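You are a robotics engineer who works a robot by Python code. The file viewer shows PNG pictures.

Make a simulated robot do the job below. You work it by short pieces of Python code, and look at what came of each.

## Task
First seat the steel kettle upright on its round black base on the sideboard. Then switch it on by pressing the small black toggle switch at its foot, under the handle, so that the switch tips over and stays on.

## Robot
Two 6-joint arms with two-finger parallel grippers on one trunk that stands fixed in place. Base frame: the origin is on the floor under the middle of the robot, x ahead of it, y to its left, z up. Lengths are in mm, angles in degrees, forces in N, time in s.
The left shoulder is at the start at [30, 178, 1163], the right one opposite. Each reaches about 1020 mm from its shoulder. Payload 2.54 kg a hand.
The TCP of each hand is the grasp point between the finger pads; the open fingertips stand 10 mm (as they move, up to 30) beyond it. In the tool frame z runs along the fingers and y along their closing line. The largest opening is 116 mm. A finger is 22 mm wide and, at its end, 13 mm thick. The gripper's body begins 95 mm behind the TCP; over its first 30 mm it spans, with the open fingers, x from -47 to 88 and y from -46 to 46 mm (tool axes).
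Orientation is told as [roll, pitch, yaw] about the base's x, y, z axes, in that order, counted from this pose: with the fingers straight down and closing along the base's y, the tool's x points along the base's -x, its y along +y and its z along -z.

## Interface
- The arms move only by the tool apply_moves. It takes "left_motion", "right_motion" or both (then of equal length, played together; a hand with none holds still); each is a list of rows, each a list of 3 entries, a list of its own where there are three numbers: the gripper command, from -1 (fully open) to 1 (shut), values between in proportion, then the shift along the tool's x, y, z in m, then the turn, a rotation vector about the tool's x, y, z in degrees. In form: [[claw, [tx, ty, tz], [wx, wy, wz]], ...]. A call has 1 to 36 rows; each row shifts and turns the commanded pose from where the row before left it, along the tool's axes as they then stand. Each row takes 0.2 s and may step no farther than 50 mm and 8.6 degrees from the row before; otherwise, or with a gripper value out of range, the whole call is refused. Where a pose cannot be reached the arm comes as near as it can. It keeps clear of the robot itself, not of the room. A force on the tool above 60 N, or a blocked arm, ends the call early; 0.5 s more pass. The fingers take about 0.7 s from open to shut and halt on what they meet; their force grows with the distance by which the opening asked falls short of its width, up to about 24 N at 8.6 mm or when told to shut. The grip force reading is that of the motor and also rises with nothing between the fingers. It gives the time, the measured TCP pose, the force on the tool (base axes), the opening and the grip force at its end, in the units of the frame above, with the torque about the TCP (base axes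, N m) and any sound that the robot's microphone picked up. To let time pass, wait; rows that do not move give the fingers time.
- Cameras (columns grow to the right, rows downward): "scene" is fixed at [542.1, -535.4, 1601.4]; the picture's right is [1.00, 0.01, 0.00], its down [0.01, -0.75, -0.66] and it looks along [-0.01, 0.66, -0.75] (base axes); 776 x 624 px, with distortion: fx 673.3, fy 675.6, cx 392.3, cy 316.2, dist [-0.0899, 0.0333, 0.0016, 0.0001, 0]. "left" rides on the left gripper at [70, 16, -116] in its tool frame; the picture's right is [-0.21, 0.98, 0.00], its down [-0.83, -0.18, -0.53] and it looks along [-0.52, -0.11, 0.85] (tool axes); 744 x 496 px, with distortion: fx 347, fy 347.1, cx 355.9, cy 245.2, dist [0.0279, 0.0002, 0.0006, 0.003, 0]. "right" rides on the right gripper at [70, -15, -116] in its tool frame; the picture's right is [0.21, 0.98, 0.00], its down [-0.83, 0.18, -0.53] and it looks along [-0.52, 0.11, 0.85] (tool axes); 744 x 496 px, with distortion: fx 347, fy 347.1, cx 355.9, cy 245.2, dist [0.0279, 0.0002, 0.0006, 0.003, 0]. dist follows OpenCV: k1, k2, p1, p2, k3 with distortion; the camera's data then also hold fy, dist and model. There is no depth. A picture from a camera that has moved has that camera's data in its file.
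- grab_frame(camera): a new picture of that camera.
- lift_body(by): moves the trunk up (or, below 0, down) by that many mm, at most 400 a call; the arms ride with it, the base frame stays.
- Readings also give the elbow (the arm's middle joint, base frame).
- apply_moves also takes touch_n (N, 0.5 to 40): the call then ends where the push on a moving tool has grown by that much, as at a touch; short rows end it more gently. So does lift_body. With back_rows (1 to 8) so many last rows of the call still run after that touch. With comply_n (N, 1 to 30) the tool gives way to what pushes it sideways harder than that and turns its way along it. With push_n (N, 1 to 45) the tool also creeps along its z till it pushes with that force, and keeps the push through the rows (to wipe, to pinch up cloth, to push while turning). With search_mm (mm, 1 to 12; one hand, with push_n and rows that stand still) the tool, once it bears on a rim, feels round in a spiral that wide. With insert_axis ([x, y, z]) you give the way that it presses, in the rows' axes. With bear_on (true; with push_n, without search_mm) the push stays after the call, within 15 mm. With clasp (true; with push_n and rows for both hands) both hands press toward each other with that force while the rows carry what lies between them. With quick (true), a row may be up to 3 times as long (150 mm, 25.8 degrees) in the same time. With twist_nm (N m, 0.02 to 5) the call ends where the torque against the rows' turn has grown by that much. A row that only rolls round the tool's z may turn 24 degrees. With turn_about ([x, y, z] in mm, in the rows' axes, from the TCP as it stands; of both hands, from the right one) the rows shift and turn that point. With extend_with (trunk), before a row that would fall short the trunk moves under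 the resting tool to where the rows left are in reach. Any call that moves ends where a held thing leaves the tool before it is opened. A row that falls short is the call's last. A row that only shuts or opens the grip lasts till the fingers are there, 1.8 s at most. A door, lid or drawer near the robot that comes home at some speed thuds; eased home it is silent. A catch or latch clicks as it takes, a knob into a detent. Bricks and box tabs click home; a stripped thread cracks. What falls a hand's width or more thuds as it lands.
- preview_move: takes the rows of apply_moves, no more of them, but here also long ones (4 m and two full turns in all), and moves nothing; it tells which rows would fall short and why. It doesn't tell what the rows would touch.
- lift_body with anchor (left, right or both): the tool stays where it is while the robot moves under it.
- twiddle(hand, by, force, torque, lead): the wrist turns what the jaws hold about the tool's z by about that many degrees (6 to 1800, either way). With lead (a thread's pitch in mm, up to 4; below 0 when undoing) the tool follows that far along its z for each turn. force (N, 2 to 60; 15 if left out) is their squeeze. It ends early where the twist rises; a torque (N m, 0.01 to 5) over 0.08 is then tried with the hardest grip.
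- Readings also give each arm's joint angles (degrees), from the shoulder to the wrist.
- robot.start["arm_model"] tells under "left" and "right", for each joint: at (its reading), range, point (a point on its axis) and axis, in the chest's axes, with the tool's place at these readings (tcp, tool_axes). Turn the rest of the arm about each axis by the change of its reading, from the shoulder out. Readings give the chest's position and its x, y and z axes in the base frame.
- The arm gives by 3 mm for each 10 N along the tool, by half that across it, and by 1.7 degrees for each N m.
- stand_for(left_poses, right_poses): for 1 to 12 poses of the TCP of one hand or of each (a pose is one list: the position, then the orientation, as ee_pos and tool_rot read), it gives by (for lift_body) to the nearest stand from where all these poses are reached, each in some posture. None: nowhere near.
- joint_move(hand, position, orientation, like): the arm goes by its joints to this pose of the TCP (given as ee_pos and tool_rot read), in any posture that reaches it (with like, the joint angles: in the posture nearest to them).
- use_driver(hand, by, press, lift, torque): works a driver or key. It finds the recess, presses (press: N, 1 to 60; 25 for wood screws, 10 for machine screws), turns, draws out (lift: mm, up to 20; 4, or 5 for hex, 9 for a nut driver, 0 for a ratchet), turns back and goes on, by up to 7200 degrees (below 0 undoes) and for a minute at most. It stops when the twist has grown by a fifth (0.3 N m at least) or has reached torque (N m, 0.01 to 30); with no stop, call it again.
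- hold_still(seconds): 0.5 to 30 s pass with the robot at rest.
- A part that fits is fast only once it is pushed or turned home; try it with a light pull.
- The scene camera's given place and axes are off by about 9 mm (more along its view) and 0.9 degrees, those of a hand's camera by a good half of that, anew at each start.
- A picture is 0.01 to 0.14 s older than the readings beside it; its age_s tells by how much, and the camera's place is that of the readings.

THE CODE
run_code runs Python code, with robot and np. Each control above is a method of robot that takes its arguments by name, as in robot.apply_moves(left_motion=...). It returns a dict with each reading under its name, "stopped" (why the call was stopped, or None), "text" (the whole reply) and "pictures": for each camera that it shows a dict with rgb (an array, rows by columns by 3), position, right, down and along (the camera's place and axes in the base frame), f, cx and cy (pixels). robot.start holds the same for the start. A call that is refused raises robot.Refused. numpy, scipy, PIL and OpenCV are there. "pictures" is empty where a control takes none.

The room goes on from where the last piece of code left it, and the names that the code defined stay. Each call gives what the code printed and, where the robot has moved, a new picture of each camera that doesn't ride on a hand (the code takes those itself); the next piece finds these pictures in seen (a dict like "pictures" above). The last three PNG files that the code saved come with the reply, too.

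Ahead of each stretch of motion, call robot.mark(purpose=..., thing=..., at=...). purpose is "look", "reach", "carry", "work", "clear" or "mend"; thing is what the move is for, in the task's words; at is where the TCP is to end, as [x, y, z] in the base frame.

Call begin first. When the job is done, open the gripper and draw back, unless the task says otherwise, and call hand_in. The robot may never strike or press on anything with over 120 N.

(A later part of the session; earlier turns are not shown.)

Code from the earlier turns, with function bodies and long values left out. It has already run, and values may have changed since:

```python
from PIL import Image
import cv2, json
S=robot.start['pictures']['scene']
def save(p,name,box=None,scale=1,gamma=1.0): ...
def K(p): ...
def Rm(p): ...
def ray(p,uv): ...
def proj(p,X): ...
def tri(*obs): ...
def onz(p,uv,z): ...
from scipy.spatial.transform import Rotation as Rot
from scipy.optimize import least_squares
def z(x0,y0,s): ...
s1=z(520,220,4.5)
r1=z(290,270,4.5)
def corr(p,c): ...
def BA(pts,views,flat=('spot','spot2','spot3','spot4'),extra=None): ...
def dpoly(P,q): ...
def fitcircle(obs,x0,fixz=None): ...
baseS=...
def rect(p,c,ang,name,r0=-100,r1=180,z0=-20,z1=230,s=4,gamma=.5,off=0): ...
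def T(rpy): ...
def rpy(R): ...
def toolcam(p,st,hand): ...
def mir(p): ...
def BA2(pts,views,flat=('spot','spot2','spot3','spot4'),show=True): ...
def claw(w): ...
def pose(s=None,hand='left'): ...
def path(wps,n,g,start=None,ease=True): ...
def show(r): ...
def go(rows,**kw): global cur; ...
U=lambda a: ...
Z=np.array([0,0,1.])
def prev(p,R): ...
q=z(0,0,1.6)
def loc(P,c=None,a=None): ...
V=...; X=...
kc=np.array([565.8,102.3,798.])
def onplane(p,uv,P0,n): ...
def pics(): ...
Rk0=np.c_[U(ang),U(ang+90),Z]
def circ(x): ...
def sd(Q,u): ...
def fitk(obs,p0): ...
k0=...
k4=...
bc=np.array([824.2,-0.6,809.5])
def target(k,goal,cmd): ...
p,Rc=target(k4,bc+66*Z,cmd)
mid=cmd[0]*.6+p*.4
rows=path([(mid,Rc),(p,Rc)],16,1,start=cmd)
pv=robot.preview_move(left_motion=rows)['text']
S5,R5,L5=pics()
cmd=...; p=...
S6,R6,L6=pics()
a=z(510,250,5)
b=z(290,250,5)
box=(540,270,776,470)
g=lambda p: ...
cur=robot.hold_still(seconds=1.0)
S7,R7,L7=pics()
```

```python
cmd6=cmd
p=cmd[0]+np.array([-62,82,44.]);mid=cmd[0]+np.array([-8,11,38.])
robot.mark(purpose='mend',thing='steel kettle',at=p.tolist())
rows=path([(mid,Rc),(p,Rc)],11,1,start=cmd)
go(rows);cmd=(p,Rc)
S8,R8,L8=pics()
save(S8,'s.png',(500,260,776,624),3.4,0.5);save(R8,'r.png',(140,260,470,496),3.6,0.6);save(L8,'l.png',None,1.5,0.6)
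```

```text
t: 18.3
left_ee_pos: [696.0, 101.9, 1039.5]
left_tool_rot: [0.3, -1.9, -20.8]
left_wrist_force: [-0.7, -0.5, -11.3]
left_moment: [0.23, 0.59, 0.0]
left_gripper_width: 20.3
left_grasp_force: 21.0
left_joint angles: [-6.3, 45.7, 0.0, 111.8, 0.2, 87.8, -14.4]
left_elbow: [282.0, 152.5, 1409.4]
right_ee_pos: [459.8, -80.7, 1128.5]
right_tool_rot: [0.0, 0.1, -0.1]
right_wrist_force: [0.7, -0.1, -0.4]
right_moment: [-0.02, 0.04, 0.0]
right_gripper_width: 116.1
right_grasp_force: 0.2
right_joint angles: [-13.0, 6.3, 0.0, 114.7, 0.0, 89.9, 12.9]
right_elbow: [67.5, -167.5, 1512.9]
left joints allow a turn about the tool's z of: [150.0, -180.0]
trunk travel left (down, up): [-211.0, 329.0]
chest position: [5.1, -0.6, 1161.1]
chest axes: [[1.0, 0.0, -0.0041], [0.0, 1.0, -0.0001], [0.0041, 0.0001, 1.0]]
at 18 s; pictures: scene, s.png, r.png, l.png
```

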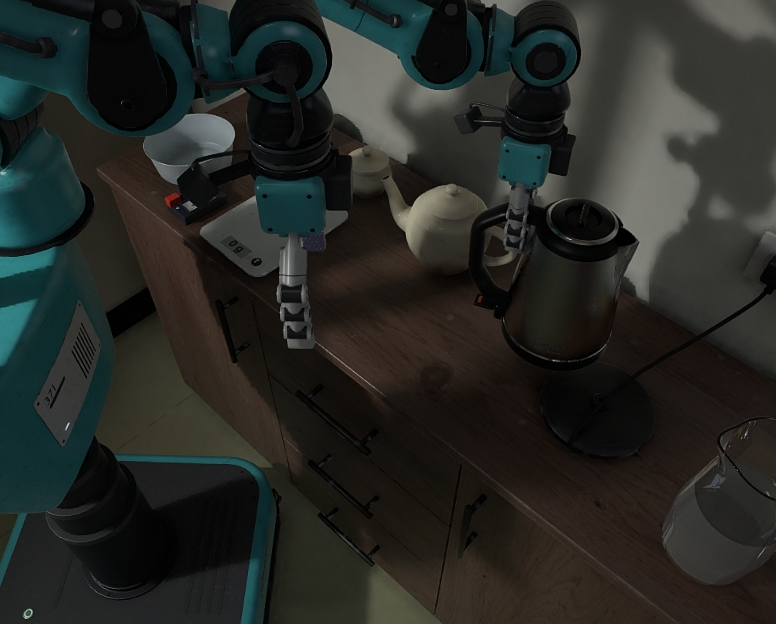

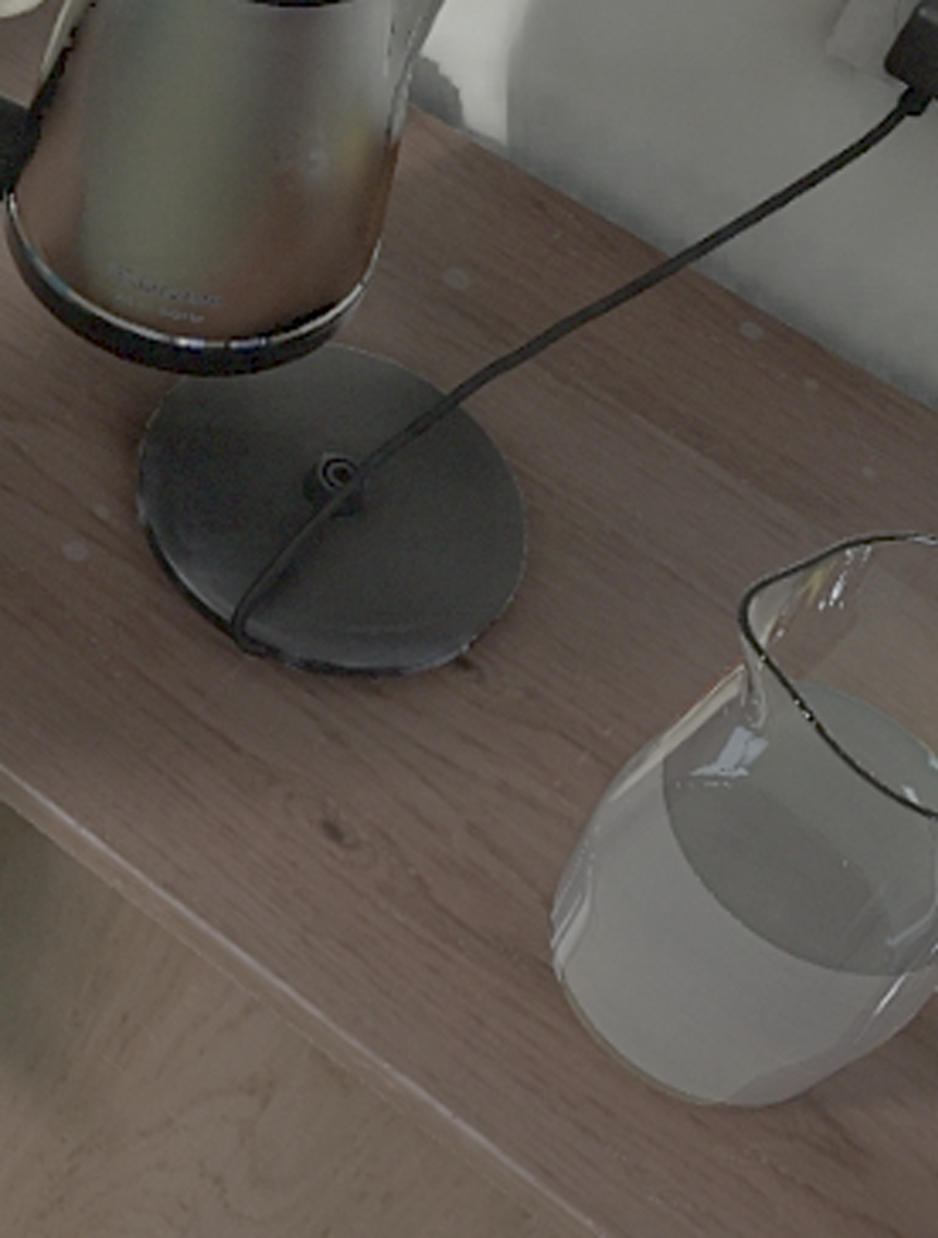

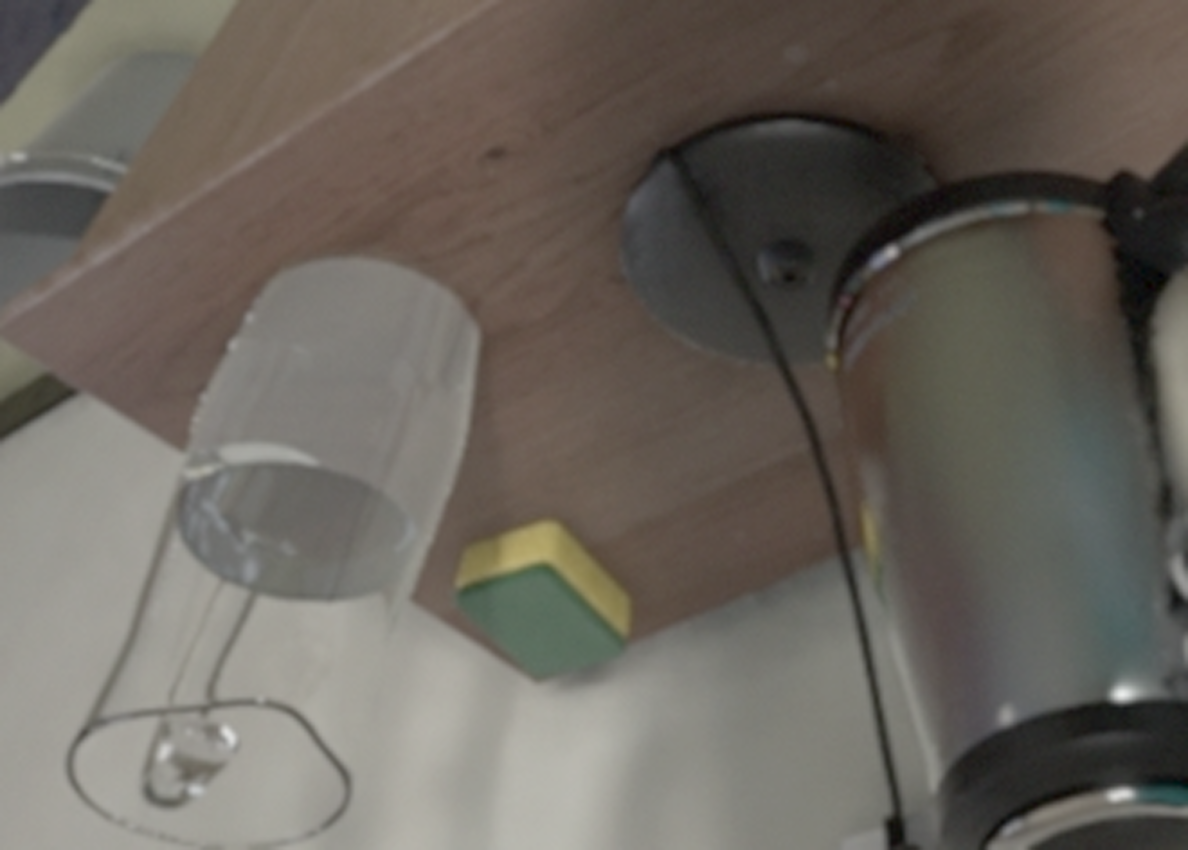

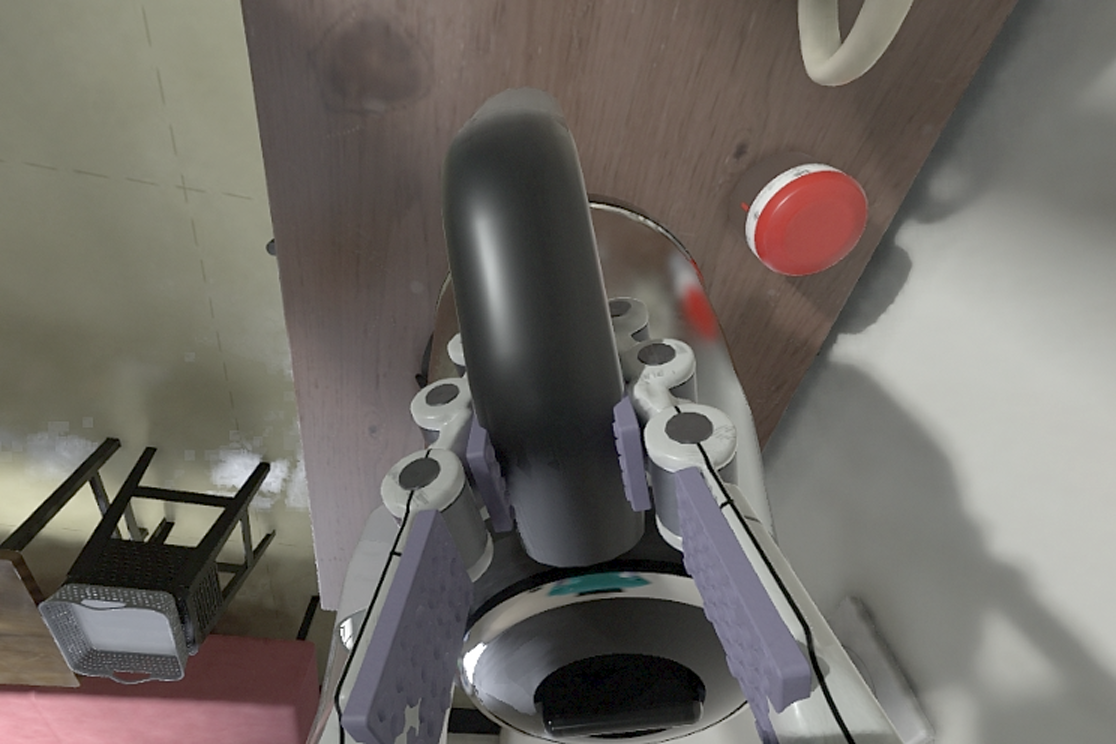

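```python
a=z(500,260,3.4);b=z(140,260,3.6)
print('spot',proj(R8,X['spot4']),b(795,52))
R8c=dict(R8);dd_=np.array(b(795,52))-proj(R8,X['spot4'])[0]+[.4,0];R8c['cx']+=dd_[0];R8c['cy']+=dd_[1]
print('knot',tri((S8,a(331,829)),(R8c,b(496,153))))
print('peg',tri((S8,a(339,471)),(R8c,b(786,272))),onz(S8,a(339,471),825.8),onz(V['S'],s1(354,808),825.8))
cR8=np.array([b(*p) for p in [(668,148),(695,200),(725,255),(762,320),(800,400),(830,490),(855,610),(878,740),(895,820)]])
for uv in [(258,650),(238,630),(247,602),(280,566),(310,530),(345,495),(380,457),(440,410),(490,372)]:
    uv=a(*uv);zs=np.arange(790,960,.5);e_=[dpoly(cR8,proj(R8c,onz(S8,uv,zz))[0]) for zz in zs];i=np.argmin(e_);print(onz(S8,uv,zs[i]).round(1),round(e_[i],1))
print('jug water',fitcircle([(S8,[a(*p) for p in [(663,780),(690,870),(770,940),(880,975),(820,685),(910,735)]]),(R8c,[b(*p) for p in [(180,510),(270,462),(370,485),(417,540),(330,598),(230,578)]])],np.array([940,-190,900,60.])))
print('jug foot',fitcircle([(S8,[a(*p) for p in [(558,975),(620,1060),(730,1104),(790,1095)]]),(R8c,[b(*p) for p in [(265,290),(340,256),(430,280),(478,325)]])],np.array([940,-190,800,60.])))
print('jug spout',tri((S8,a(745,600)),(R8c,b(280,703))))
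print('base',fitcircle([(S8,[a(*p) for p in [(139,480),(160,405),(380,357),(480,425),(526,530),(500,615),(420,662),(185,590)]]),(R8c,[b(*p) for p in [(620,240),(650,312),(720,353),(780,119),(860,135)]])],np.array([824,0,810,80.])))
```

```text
spot [[358.70225641 274.01346972]] (360.47222222222223, 274.0833333333333)
knot (array([ 801.4, -142.9,  801.1]), [array([ 0.1, -0.1]), array([-0. , -0.1])])
peg (array([823.4,  -1.3, 827.4]), [array([-0.5,  1. ]), array([0.5, 0.8])]) [825.04008369   1.48262123 825.8       ] [823.22504692  -0.16842352 825.8       ]
[786.7 -65.1 798. ] 0.1
[775.8 -64.6 812.5] 0.1
[778.2 -58.2 823. ] 0.0
[791.6 -46.5 830.5] 0.0
[803.7 -35.  838.5] 0.0
[818.7 -22.3 844. ] 0.0
[833.4  -9.3 851.5] 0.0
[859.5   8.6 858.5] 0.0
[880.6  21.5 866.5] 0.1
jug water (array([ 929. , -194.1,  912.4,   50.8]), array([-0.6, -0.9,  0.3, -1.6, -0.7,  0. ,  1.6,  1.7,  1.3,  0.2,  0.6,
        0.7]))
jug foot (array([ 926.2, -194.1,  810.3,   56.3]), array([-0.1, -1. , -0.4,  0.2,  1.3,  0.3,  0.9, -0.4]))
jug spout (array([ 874.3, -169.2, 1007.2]), [array([-0.3,  0.6]), array([0.2, 0.5])])
base (array([825.1,  -1.1, 810.4,  79.5]), array([ 0.2, -0.1, -0.3,  0. ,  0.1, -0.3,  0.2, -0.5,  0.2,  0.1,  0.2,
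       -0.4,  0.7]))
at 18 s; pictures: none, as the robot has not moved
```

```python
Rr=T([0,-45,39]);P0=np.array([802,-36,836.]);P1=np.array([861,-96,826.])
rc=(np.array([459.2,-80.9,1129.]),T([0,0.1,-0.1]))
g0=P0-17*Rr[:,2];pre_r=g0-50*Rr[:,2]
rows=path([(pre_r,Rr)],16,claw(36),start=rc)
rows2=path([(g0,Rr),(P1-17*Rr[:,2],Rr)],10,claw(36),start=(pre_r,Rr))
pv=robot.preview_move(right_motion=rows+rows2)['text'];print(pv)
assert 'every row' in pv
def gor(rows,**kw):
    global cur
    cur=robot.apply_moves(right_motion=rows,**kw);print(cur['text']);return cur
robot.mark(purpose='reach',thing="cord lying over the round black base",at=g0.tolist())
gor(rows);rc=(pre_r,Rr)
S9,R9,L9=pics()
save(R9,'r.png',None,1.6,0.6);save(S9,'s.png',(480,300,776,624),3,0.5)
```

```text
every row is in reach
t: 22.6
left_ee_pos: [696.1, 101.8, 1039.4]
left_tool_rot: [0.2, -1.9, -20.8]
left_wrist_force: [0.4, -0.7, -11.3]
left_moment: [0.22, 0.63, 0.02]
left_gripper_width: 20.3
left_grasp_force: 21.5
left_joint angles: [-6.3, 45.5, 0.0, 111.9, 0.2, 87.8, -14.4]
left_elbow: [277.9, 150.6, 1412.5]
right_ee_pos: [763.7, -63.7, 885.9]
right_tool_rot: [0.5, -44.9, 38.8]
right_wrist_force: [0.8, -0.3, -0.1]
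right_moment: [0.01, 0.02, -0.04]
right_gripper_width: 35.5
right_grasp_force: 0.0
right_joint angles: [-0.4, 61.2, 0.0, 145.5, 32.2, 56.5, -48.6]
right_elbow: [342.4, -180.1, 1332.6]
right joints allow a turn about the tool's z of: [220.0, -120.0]
trunk travel left (down, up): [-211.0, 329.0]
chest position: [6.7, 0.9, 1161.2]
chest axes: [[1.0, 0.0, -0.0051], [0.0, 1.0, 0.0], [0.0051, 0.0, 1.0]]
at 23 s; pictures: scene, r.png, s.png
```

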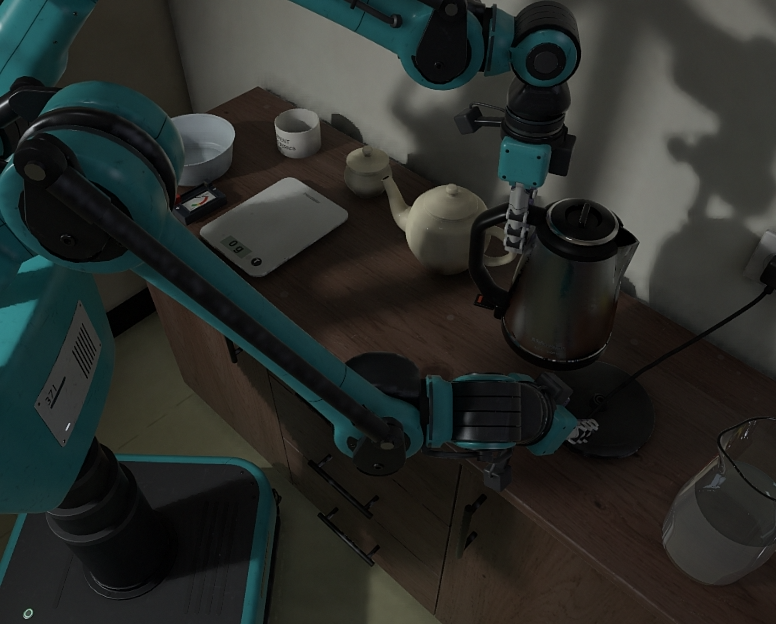

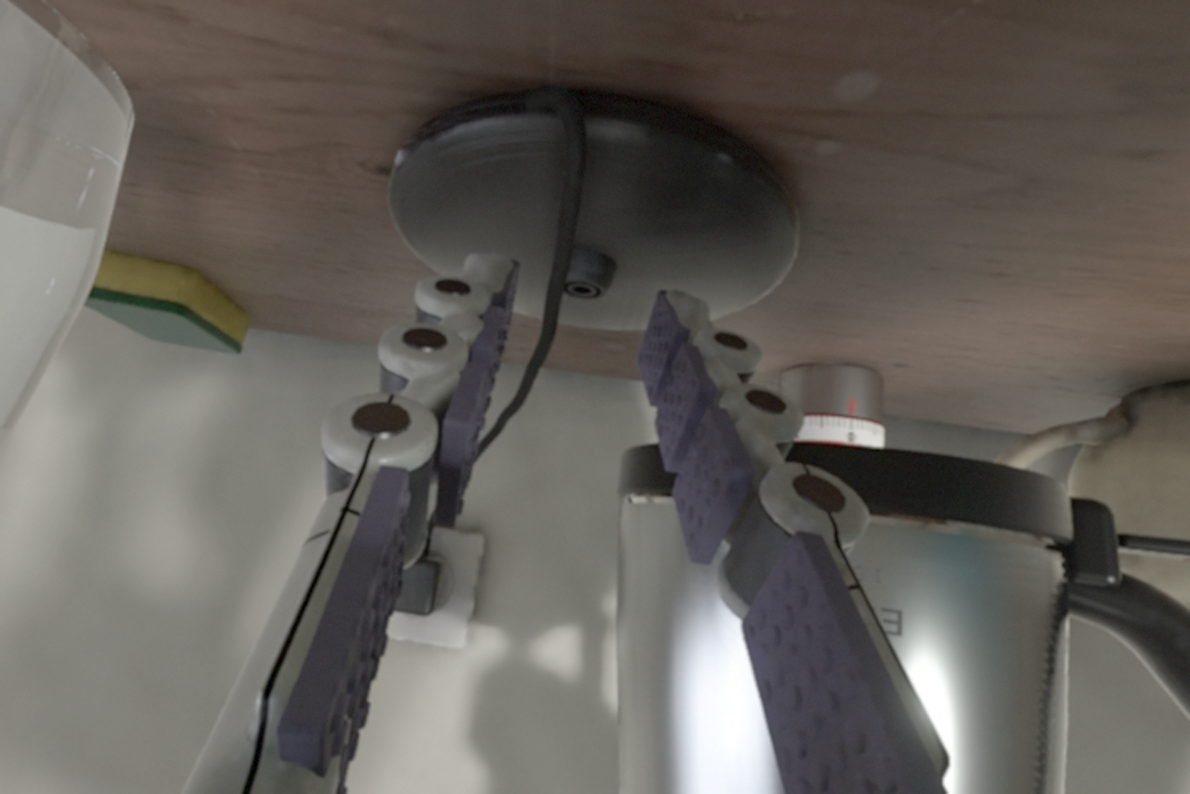

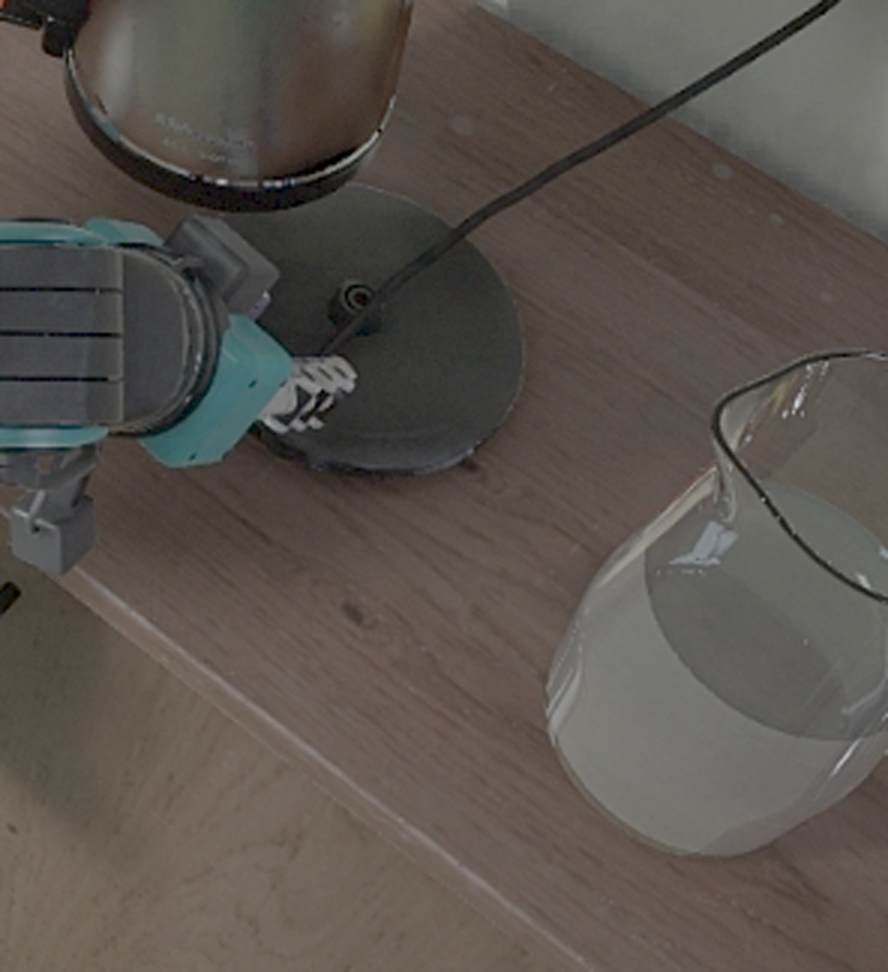

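```python
print('spot4',tri((V['S'],s1(8,907)),(R9,q(855,86))))
print('peg',tri((S8,a(339,471)),(R9,q(583,290))))
print('P0 px',(proj(R9,P0)+.5)*1.6-.5)
cR9=np.array([q(*p) for p in [(530,102),(555,97),(572,115),(576,150),(570,210),(558,280),(546,340),(520,395),(480,450)]])
for uv in [(258,650),(238,630),(247,602),(280,566),(310,530),(345,495),(380,457),(440,410),(490,372)]:
    uv=a(*uv);zs=np.arange(790,960,.5);e_=[np.hypot(dpoly(cR9,proj(R9,onz(S8,uv,zz))[0]),dpoly(cR8,proj(R8c,onz(S8,uv,zz))[0])) for zz in zs];i=np.argmin(e_);print(onz(S8,uv,zs[i]).round(1),round(e_[i],1))
baseS8=[a(*p) for p in [(139,480),(160,405),(380,357),(480,425),(526,530),(500,615),(420,662),(185,590)]]
baseR9=[q(*p) for p in [(389,195),(405,242),(435,272),(600,329),(750,306),(785,274),(799,232),(725,157),(620,120),(480,122),(400,160)]]
print('base',fitcircle([(S8,baseS8),(R9,baseR9)],np.array([824,0,810,80.])))
save(R9,'r.png',(230,40,510,240),4,0.5)
```

```text
spot4 (array([719.7, -19.6, 798.9]), [array([1.2, 0.2]), array([ 4.7, -1.2])])
peg (array([824.7,  -1. , 828. ]), [array([0.5, 0.6]), array([1.4, 0.8])])
P0 px [[565.29946583 259.25413396]]
[783.5 -71.1 808.5] 5.6
[774.6 -66.9 816.5] 1.8
[777.  -60.7 827. ] 2.3
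[791.3 -47.1 831.5] 0.6
[803.2 -36.  840. ] 1.1
[818.5 -22.6 844.5] 0.5
[833.2  -9.7 852. ] 1.0
[859.5   8.6 858.5] 1.3
[881.3  22.7 865. ] 1.8
base (array([824.7,  -2.9, 813.6,  78.5]), array([-0.8, -0.8, -0.4,  0.1,  0.1, -0.7, -0.4, -1.5,  1.3,  0.6, -0.3,
       -1.4, -0.2,  2. , -0.9,  1. , -0.2,  0.5, -1.2]))
at 23 s; pictures: r.png
```

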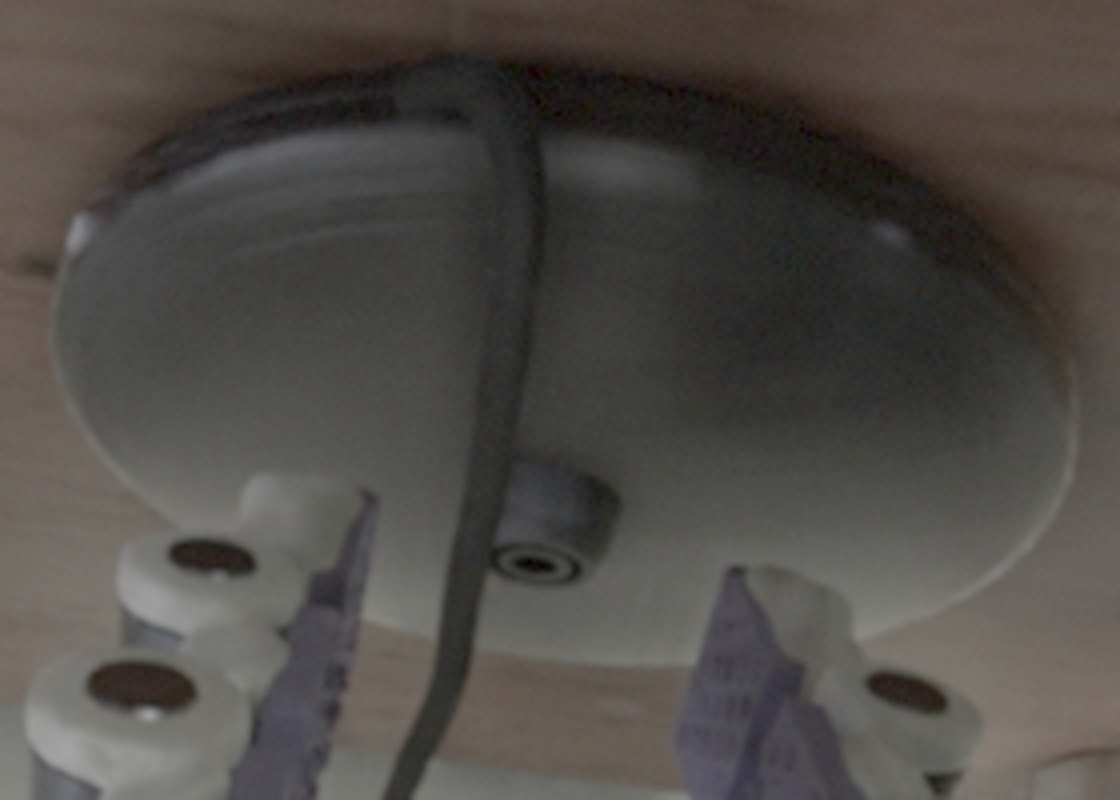

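```python
P0=np.array([802,-37,838.]);g0=P0-16*Rr[:,2]
rows=path([(g0,Rr)],6,lambda p,i:claw([36,36,36,32,26,20][i]),start=rc)+[[claw(3),[0,0,0],[0,0,0]]]*2
gor(rows);rc=(g0,Rr)
S10,R10,L10=pics()
save(R10,'r.png',None,1.6,0.6)
```

```text
t: 25.4
left_ee_pos: [696.1, 101.7, 1039.4]
left_tool_rot: [0.2, -1.9, -20.8]
left_wrist_force: [-0.2, 0.4, -10.8]
left_mean force: [0.26, -0.15, -11.03]
left_moment: [0.24, 0.6, 0.0]
left_gripper_width: 20.3
left_grasp_force: 21.1
left_joint angles: [-6.3, 45.4, 0.0, 111.9, 0.2, 87.8, -14.4]
left_elbow: [277.9, 150.6, 1412.5]
right_ee_pos: [791.8, -42.7, 850.9]
right_tool_rot: [0.1, -45.3, 39.2]
right_wrist_force: [0.0, -0.2, 0.6]
right_mean force: [0.01, -0.74, -0.03]
right_moment: [-0.03, -0.03, 0.0]
right_gripper_width: 5.2
right_grasp_force: 6.1
right_joint angles: [-2.4, 68.6, 0.0, 143.7, 31.2, 55.1, -46.9]
right_elbow: [359.5, -167.4, 1291.1]
right joints allow a turn about the tool's z of: [220.0, -120.0]
trunk travel left (down, up): [-211.0, 329.0]
chest position: [6.9, 0.9, 1161.2]
chest axes: [[1.0, 0.0, -0.0053], [0.0, 1.0, 0.0], [0.0053, 0.0, 1.0]]
at 25 s; pictures: scene, r.png
```

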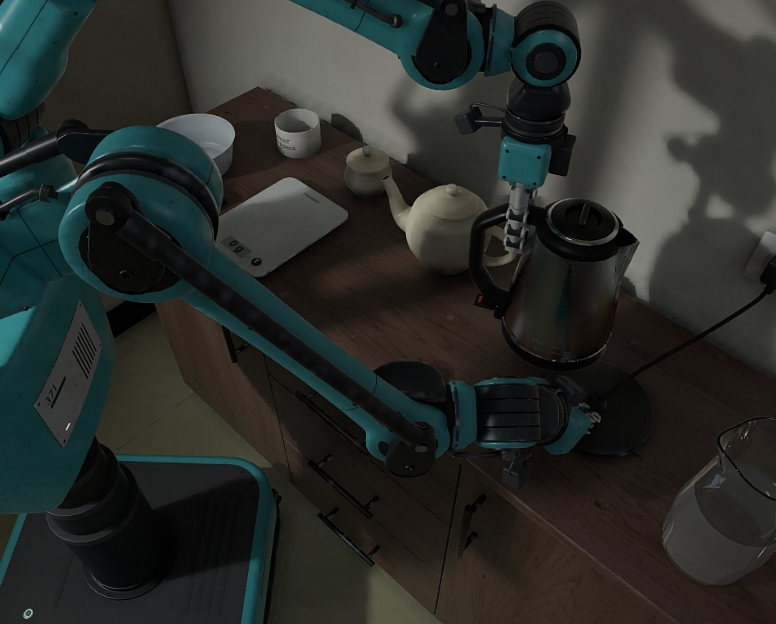

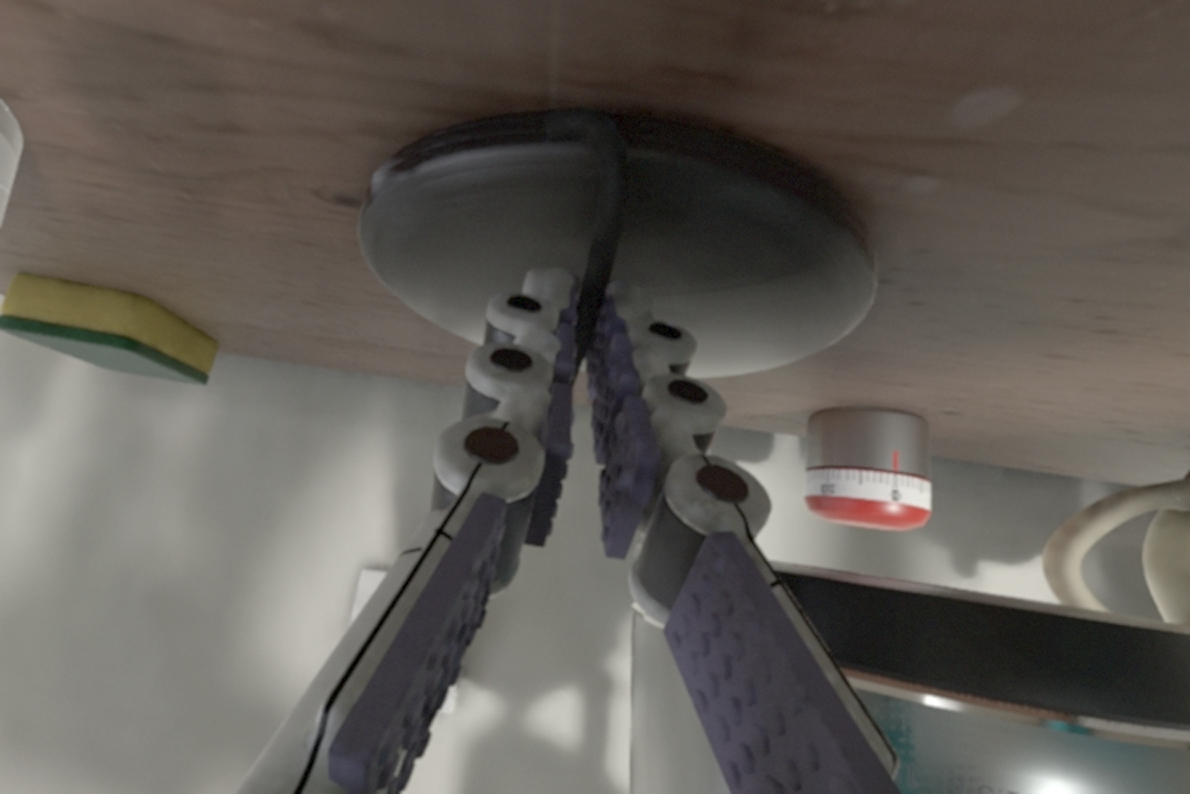

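```python
P1=np.array([860,-97,829.]);g1=P1-16*Rr[:,2];gm=np.array([832,-72,837.])-16*Rr[:,2]
robot.mark(purpose='work',thing="cord lying over the round black base",at=g1.tolist())
gor(path([(gm,Rr),(g1,Rr)],16,claw(3),start=rc,ease=False),touch_n=6);rc=(g1,Rr);print(cur['stopped'])
S11,R11,L11=pics()
save(R11,'r.png',None,1.6,0.6);save(S11,'s.png',(500,260,776,560),4,0.5)
```

```text
t: 29.3
left_ee_pos: [696.1, 101.6, 1039.4]
left_tool_rot: [0.3, -1.9, -20.8]
left_wrist_force: [-0.4, -0.8, -10.8]
left_moment: [0.21, 0.59, 0.04]
left_gripper_width: 20.3
left_grasp_force: 21.4
left_joint angles: [-6.3, 45.4, 0.0, 111.9, 0.2, 87.8, -14.4]
left_elbow: [277.9, 150.6, 1412.5]
right_ee_pos: [850.6, -102.4, 843.7]
right_tool_rot: [0.2, -45.3, 39.2]
right_wrist_force: [-2.0, -0.4, 2.1]
right_moment: [0.02, 0.1, 0.03]
right_gripper_width: 5.1
right_grasp_force: 5.6
right_joint angles: [2.9, 76.5, 0.0, 133.2, 34.2, 58.1, -52.3]
right_elbow: [372.3, -195.1, 1243.9]
right joints allow a turn about the tool's z of: [220.0, -120.0]
trunk travel left (down, up): [-211.0, 329.0]
chest position: [6.8, 0.7, 1161.2]
chest axes: [[1.0, 0.0, -0.0052], [0.0, 1.0, 0.0001], [0.0052, -0.0001, 1.0]]
None
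at 29 s; pictures: scene, r.png, s.png
```

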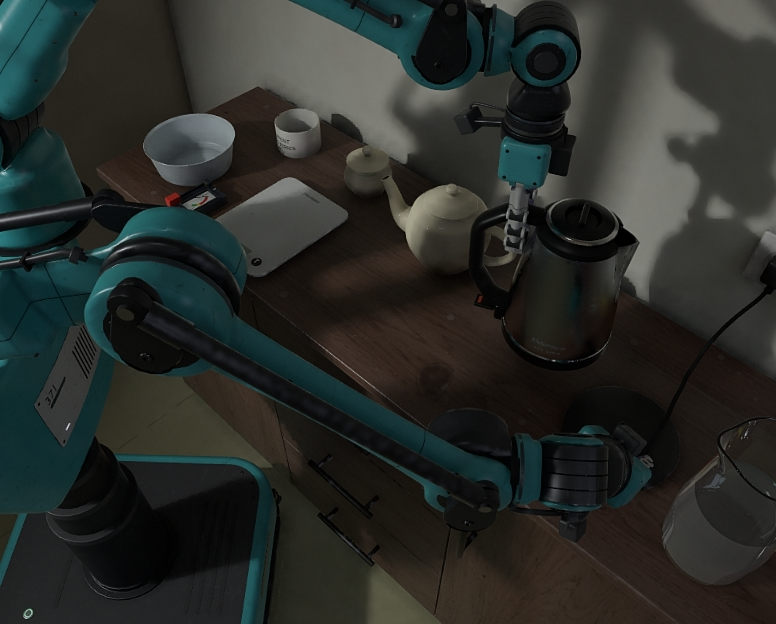

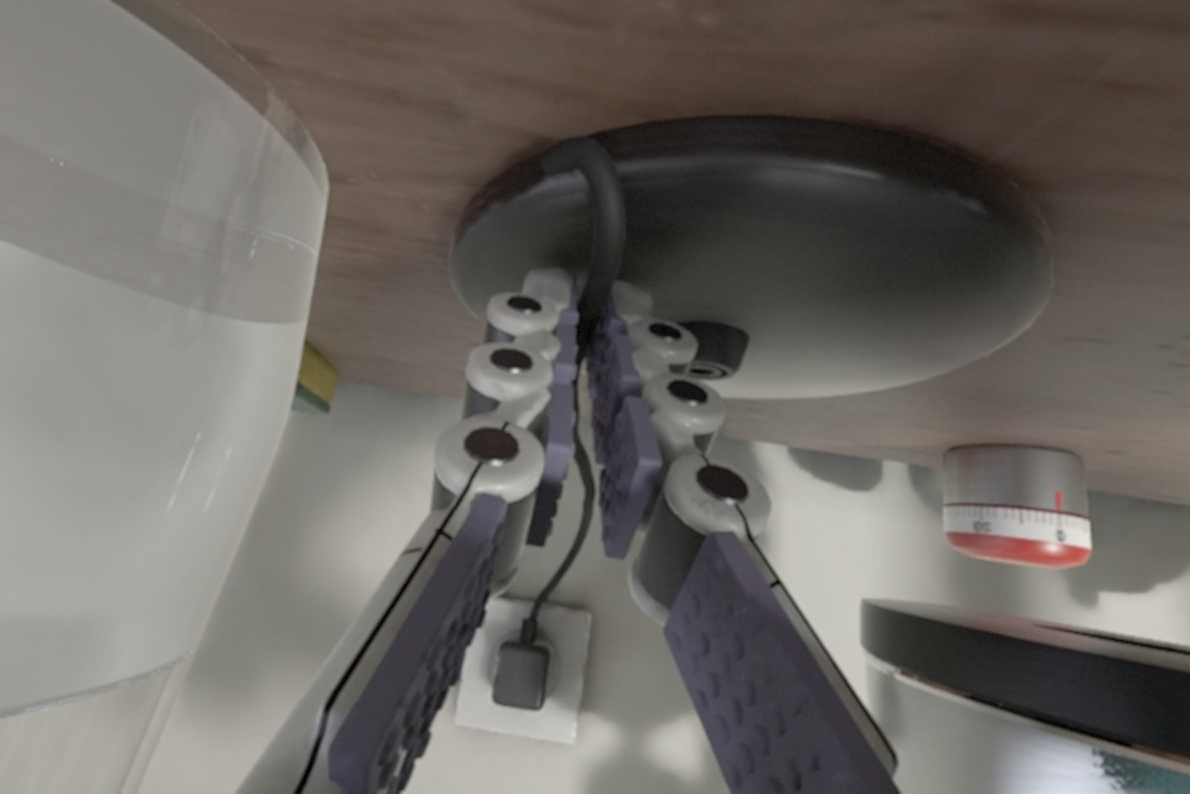

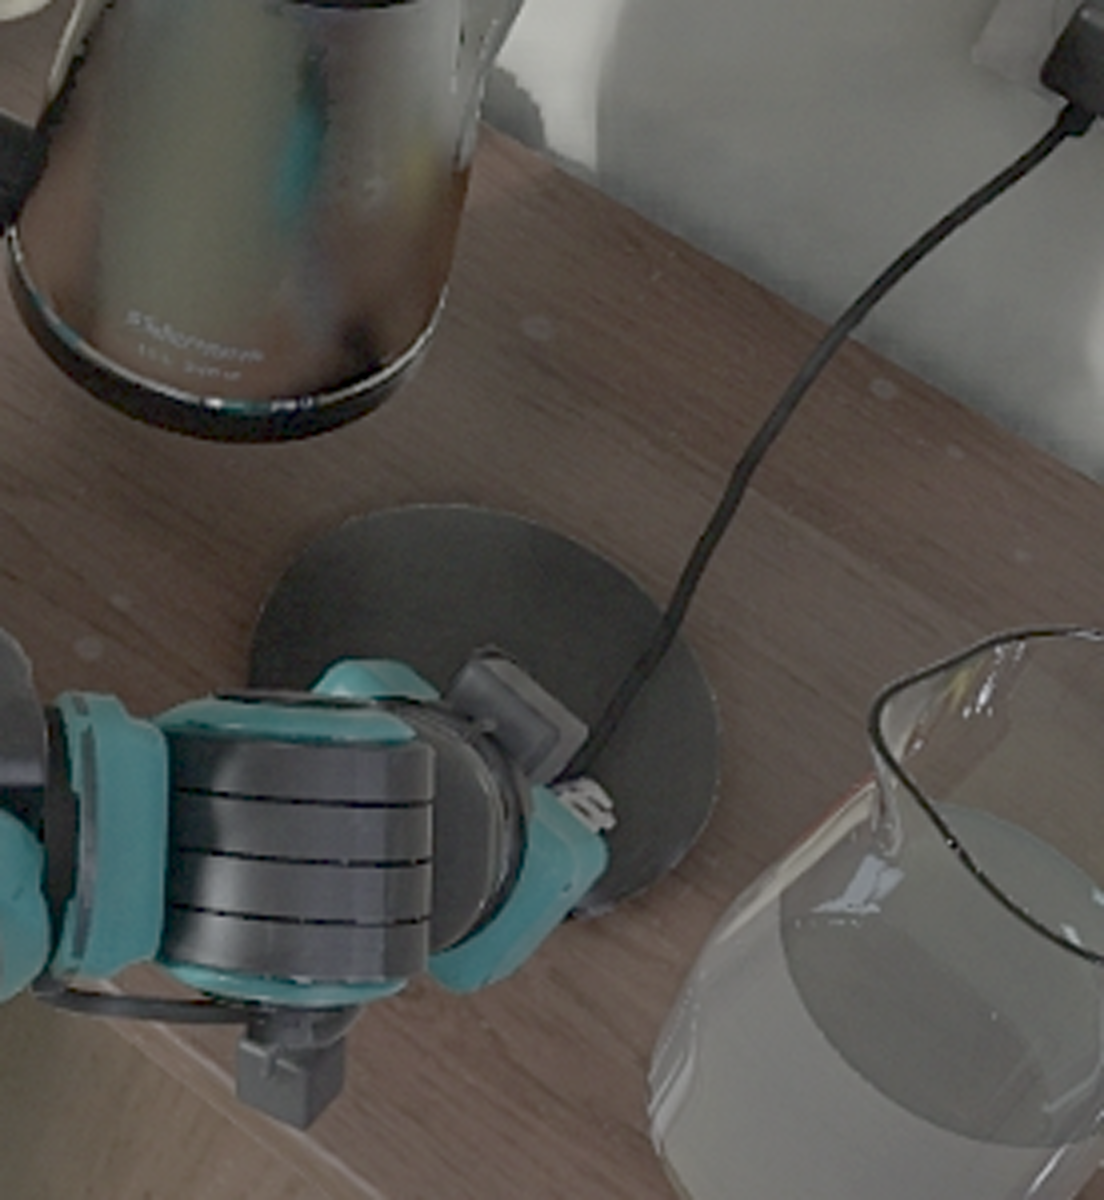

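```python
a4=z(500,260,4)
baseS11=[a4(*p) for p in [(248,670),(262,605),(345,520),(440,503),(540,525),(630,578),(705,680),(719,760),(700,835),(640,895)]]
baseR11=[q(*p) for p in [(449,262),(470,312),(790,398),(900,383),(1010,338),(1053,270),(970,205),(810,168),(660,172),(480,215)]]
print('base',fitcircle([(S11,baseS11),(R11,baseR11)],np.array([850,-40,812,80.])))
print('base S only',fitcircle([(S11,baseS11)],np.array([850,-40,812,80.]),fixz=811)[0], 'orig',fitcircle([(V['S'],baseS)],np.array([824,0,812,80.]),fixz=811)[0])
print('peg',onz(R11,q(707,371),828))
for n,p,uv in (('R9',R9,(528,103)),('R10',R10,(546,126)),('R11',R11,(543,163))): print(n,[onz(p,q(*uv),zz).round(1) for zz in (804,806,808)])
print('S',[onz(V['S'],s1(258,1043),zz).round(1) for zz in (804,806,808)])
save(np.vstack([R9['rgb'][40:200,280:460],R10['rgb'][50:210,280:460],R11['rgb'][60:220,280:460]]),'r.png',None,3,0.45)
acc=np.mean([robot.grab_frame(camera='right')['pictures']['right']['rgb'].astype(float) for i in range(4)],0)
save(acc,'r2.png',(270,60,470,240),6,0.5)
save(np.mean([S['rgb'],S5['rgb']],0),'s.png',(550,415,610,465),16,0.4)
```

```text
base (array([849.9, -46.5, 812.7,  78.4]), array([-2.2, -1.4, -1.3, -0.3,  0.7,  0.9,  1.1,  0.7, -1.1, -2.8, -0.1,
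        1.4, -1.6,  0.4,  3.6, -1.7,  0.2,  0.7,  3.8, -2.5]))
base S only [ 848.3  -47.6 -366.8   80.2] orig [823.9  -1.3 812.   79.5]
peg [845.75108542 -50.64636119 828.        ]
R9 [array([793.7, -68. , 804. ]), array([791.7, -69.4, 806. ]), array([789.7, -70.8, 808. ])]
R10 [array([788.9, -64.9, 804. ]), array([786.9, -66.5, 806. ]), array([784.9, -68.1, 808. ])]
R11 [array([ 847.4, -122.7,  804. ]), array([ 845.2, -124.5,  806. ]), array([ 842.9, -126.3,  808. ])]
S [array([786.7, -69.4, 804. ]), array([786.1, -70.5, 806. ]), array([785.5, -71.7, 808. ])]
at 29 s; pictures: r.png, r2.png, s.png
```

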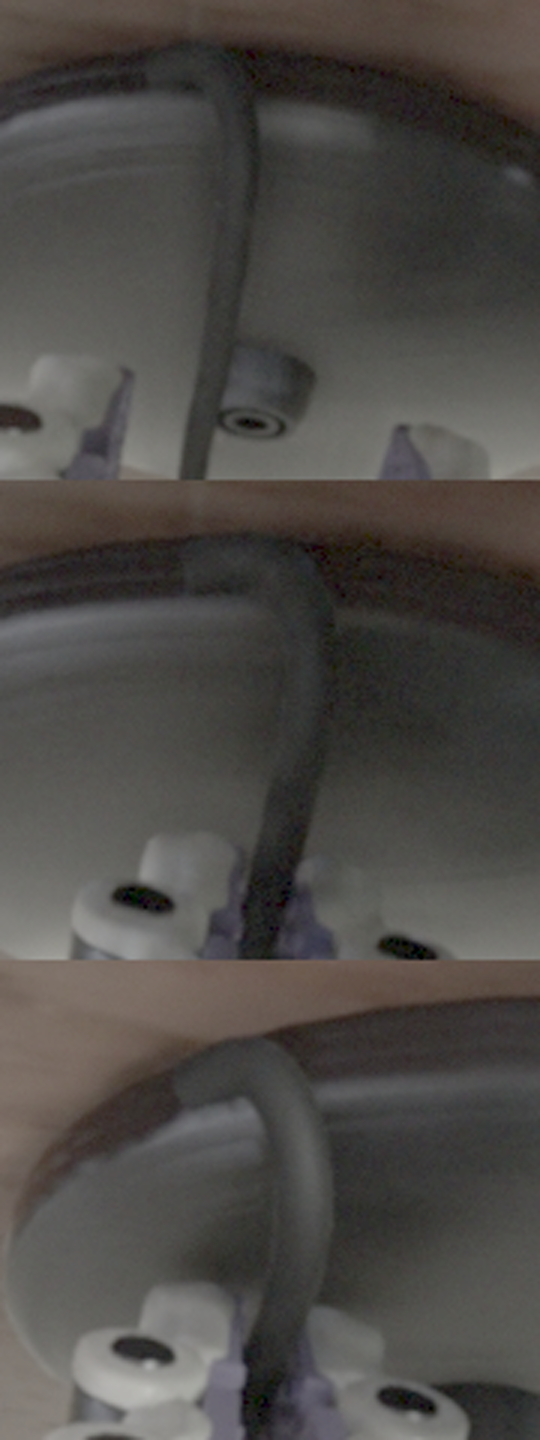

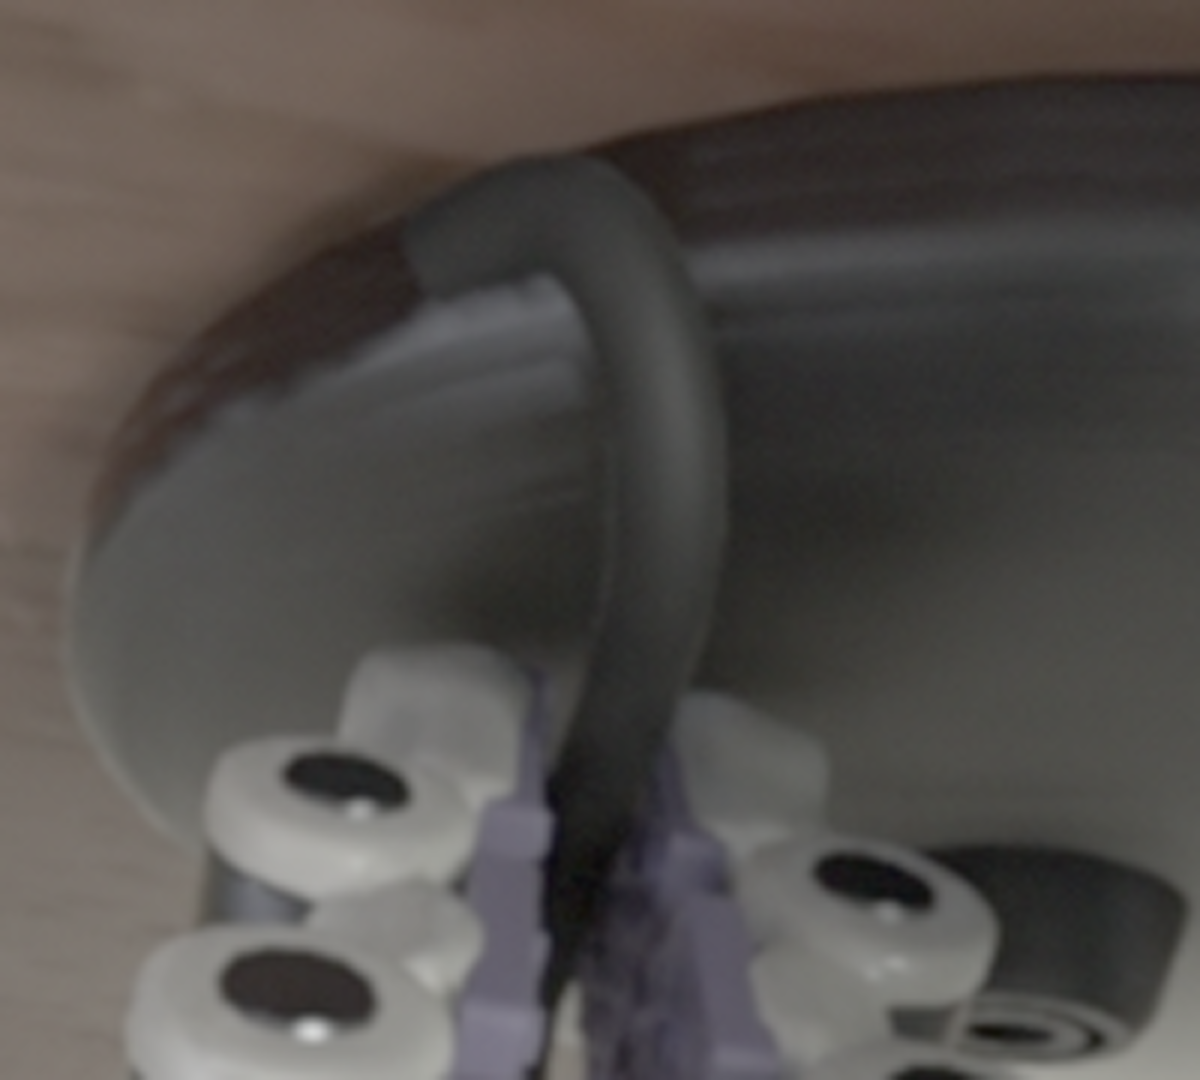

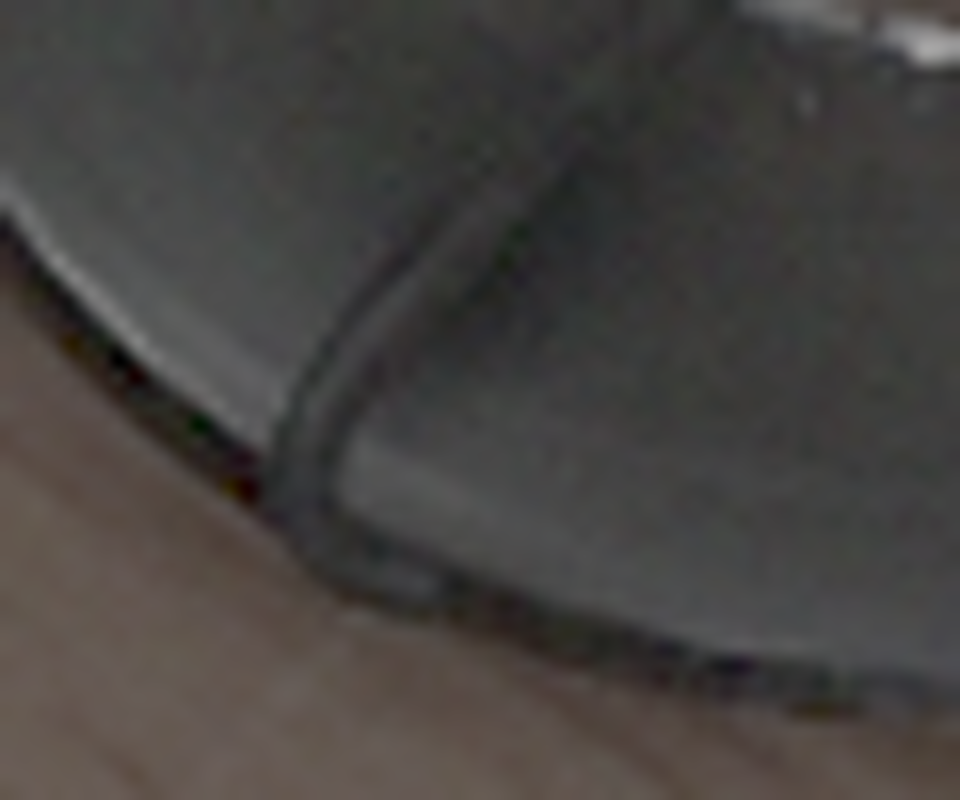

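```python
nodes0=np.array([[1052,99,939],[1038,92,924],[1006,79,908],[978,65,895],[950,51,884],[915,35,874],[881,21,865],[857,6,858],[833,-11,850],[816,-25,844],[790,-48,832],[776,-63,822],[789,-70,806]],float)
seg0=np.diff(nodes0,axis=0);ln=np.linalg.norm(seg0,axis=1);print(ln.round(),ln.sum())
EI=1e4;kj=EI/30*np.ones(len(ln));IP=9
def chain(th):
    Rs=Rot.from_rotvec(th.reshape(-1,3)).as_matrix();R=np.eye(3);P=[nodes0[0]];RR=[]
    for i in range(len(ln)):
        R=R@Rs[i];RR.append(R);P.append(P[-1]+R@seg0[i])
    return np.array(P),RR
pin0=(nodes0[9]+nodes0[10])/2
def solve(Pp,dR,th0=None,wy=30):
    def f(th):
        P,RR=chain(th);er=Rr.T@Rot.from_matrix(dR.T@RR[IP]).as_rotvec()
        return np.r_[np.repeat(np.sqrt(kj),3)*th,5*((P[9]+P[10])/2-Pp),np.array([100,wy,100])*er,5*(P[-1,2]-806)]
    s=least_squares(f,np.zeros(3*len(ln)) if th0 is None else th0);P,RR=chain(s.x);r=s.fun[-7:]
    return P,s.x,(5*r[:3]).round(1),(r[3:6]*[100,wy,100]).round(),(5*r[6]).round(1)
P,th11,F,M,Fz=solve(pin0+P1-P0+[0,0,2],np.eye(3));print(P.round(),F,M,Fz)
def overlay(p,PP,name,box,s,gamma=.5):
    save(p,name,box,s,gamma);im=np.array(Image.open(name))
    for Q in PP:
        for u in proj(p,Q): cv2.circle(im,tuple(np.clip(((u-box[:2]+.5)*s-.5),-9999,9999).round().astype(int).tolist()),2,(255,0,0),-1)
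    Image.fromarray(im).save(name)
overlay(S11,[P],'s.png',(500,260,776,560),3);overlay(R11,[P],'r.png',(200,50,550,450),2.4)
```

```text
[22. 38. 34. 33. 40. 38. 29. 30. 23. 37. 23. 22.] 368.2256017611228
[[1052.   99.  939.]
 [1041.   92.  922.]
 [1015.   77.  898.]
 [ 995.   58.  879.]
 [ 975.   35.  864.]
 [ 950.    7.  852.]
 [ 925.  -20.  845.]
 [ 907.  -44.  842.]
 [ 889.  -68.  839.]
 [ 874.  -85.  836.]
 [ 848. -108.  826.]
 [ 833. -125.  820.]
 [ 846. -135.  806.]] [-1.6 -1.3  0.8] [ -4.  72. -70.] -1.5
at 29 s; pictures: s.png, r.png
```

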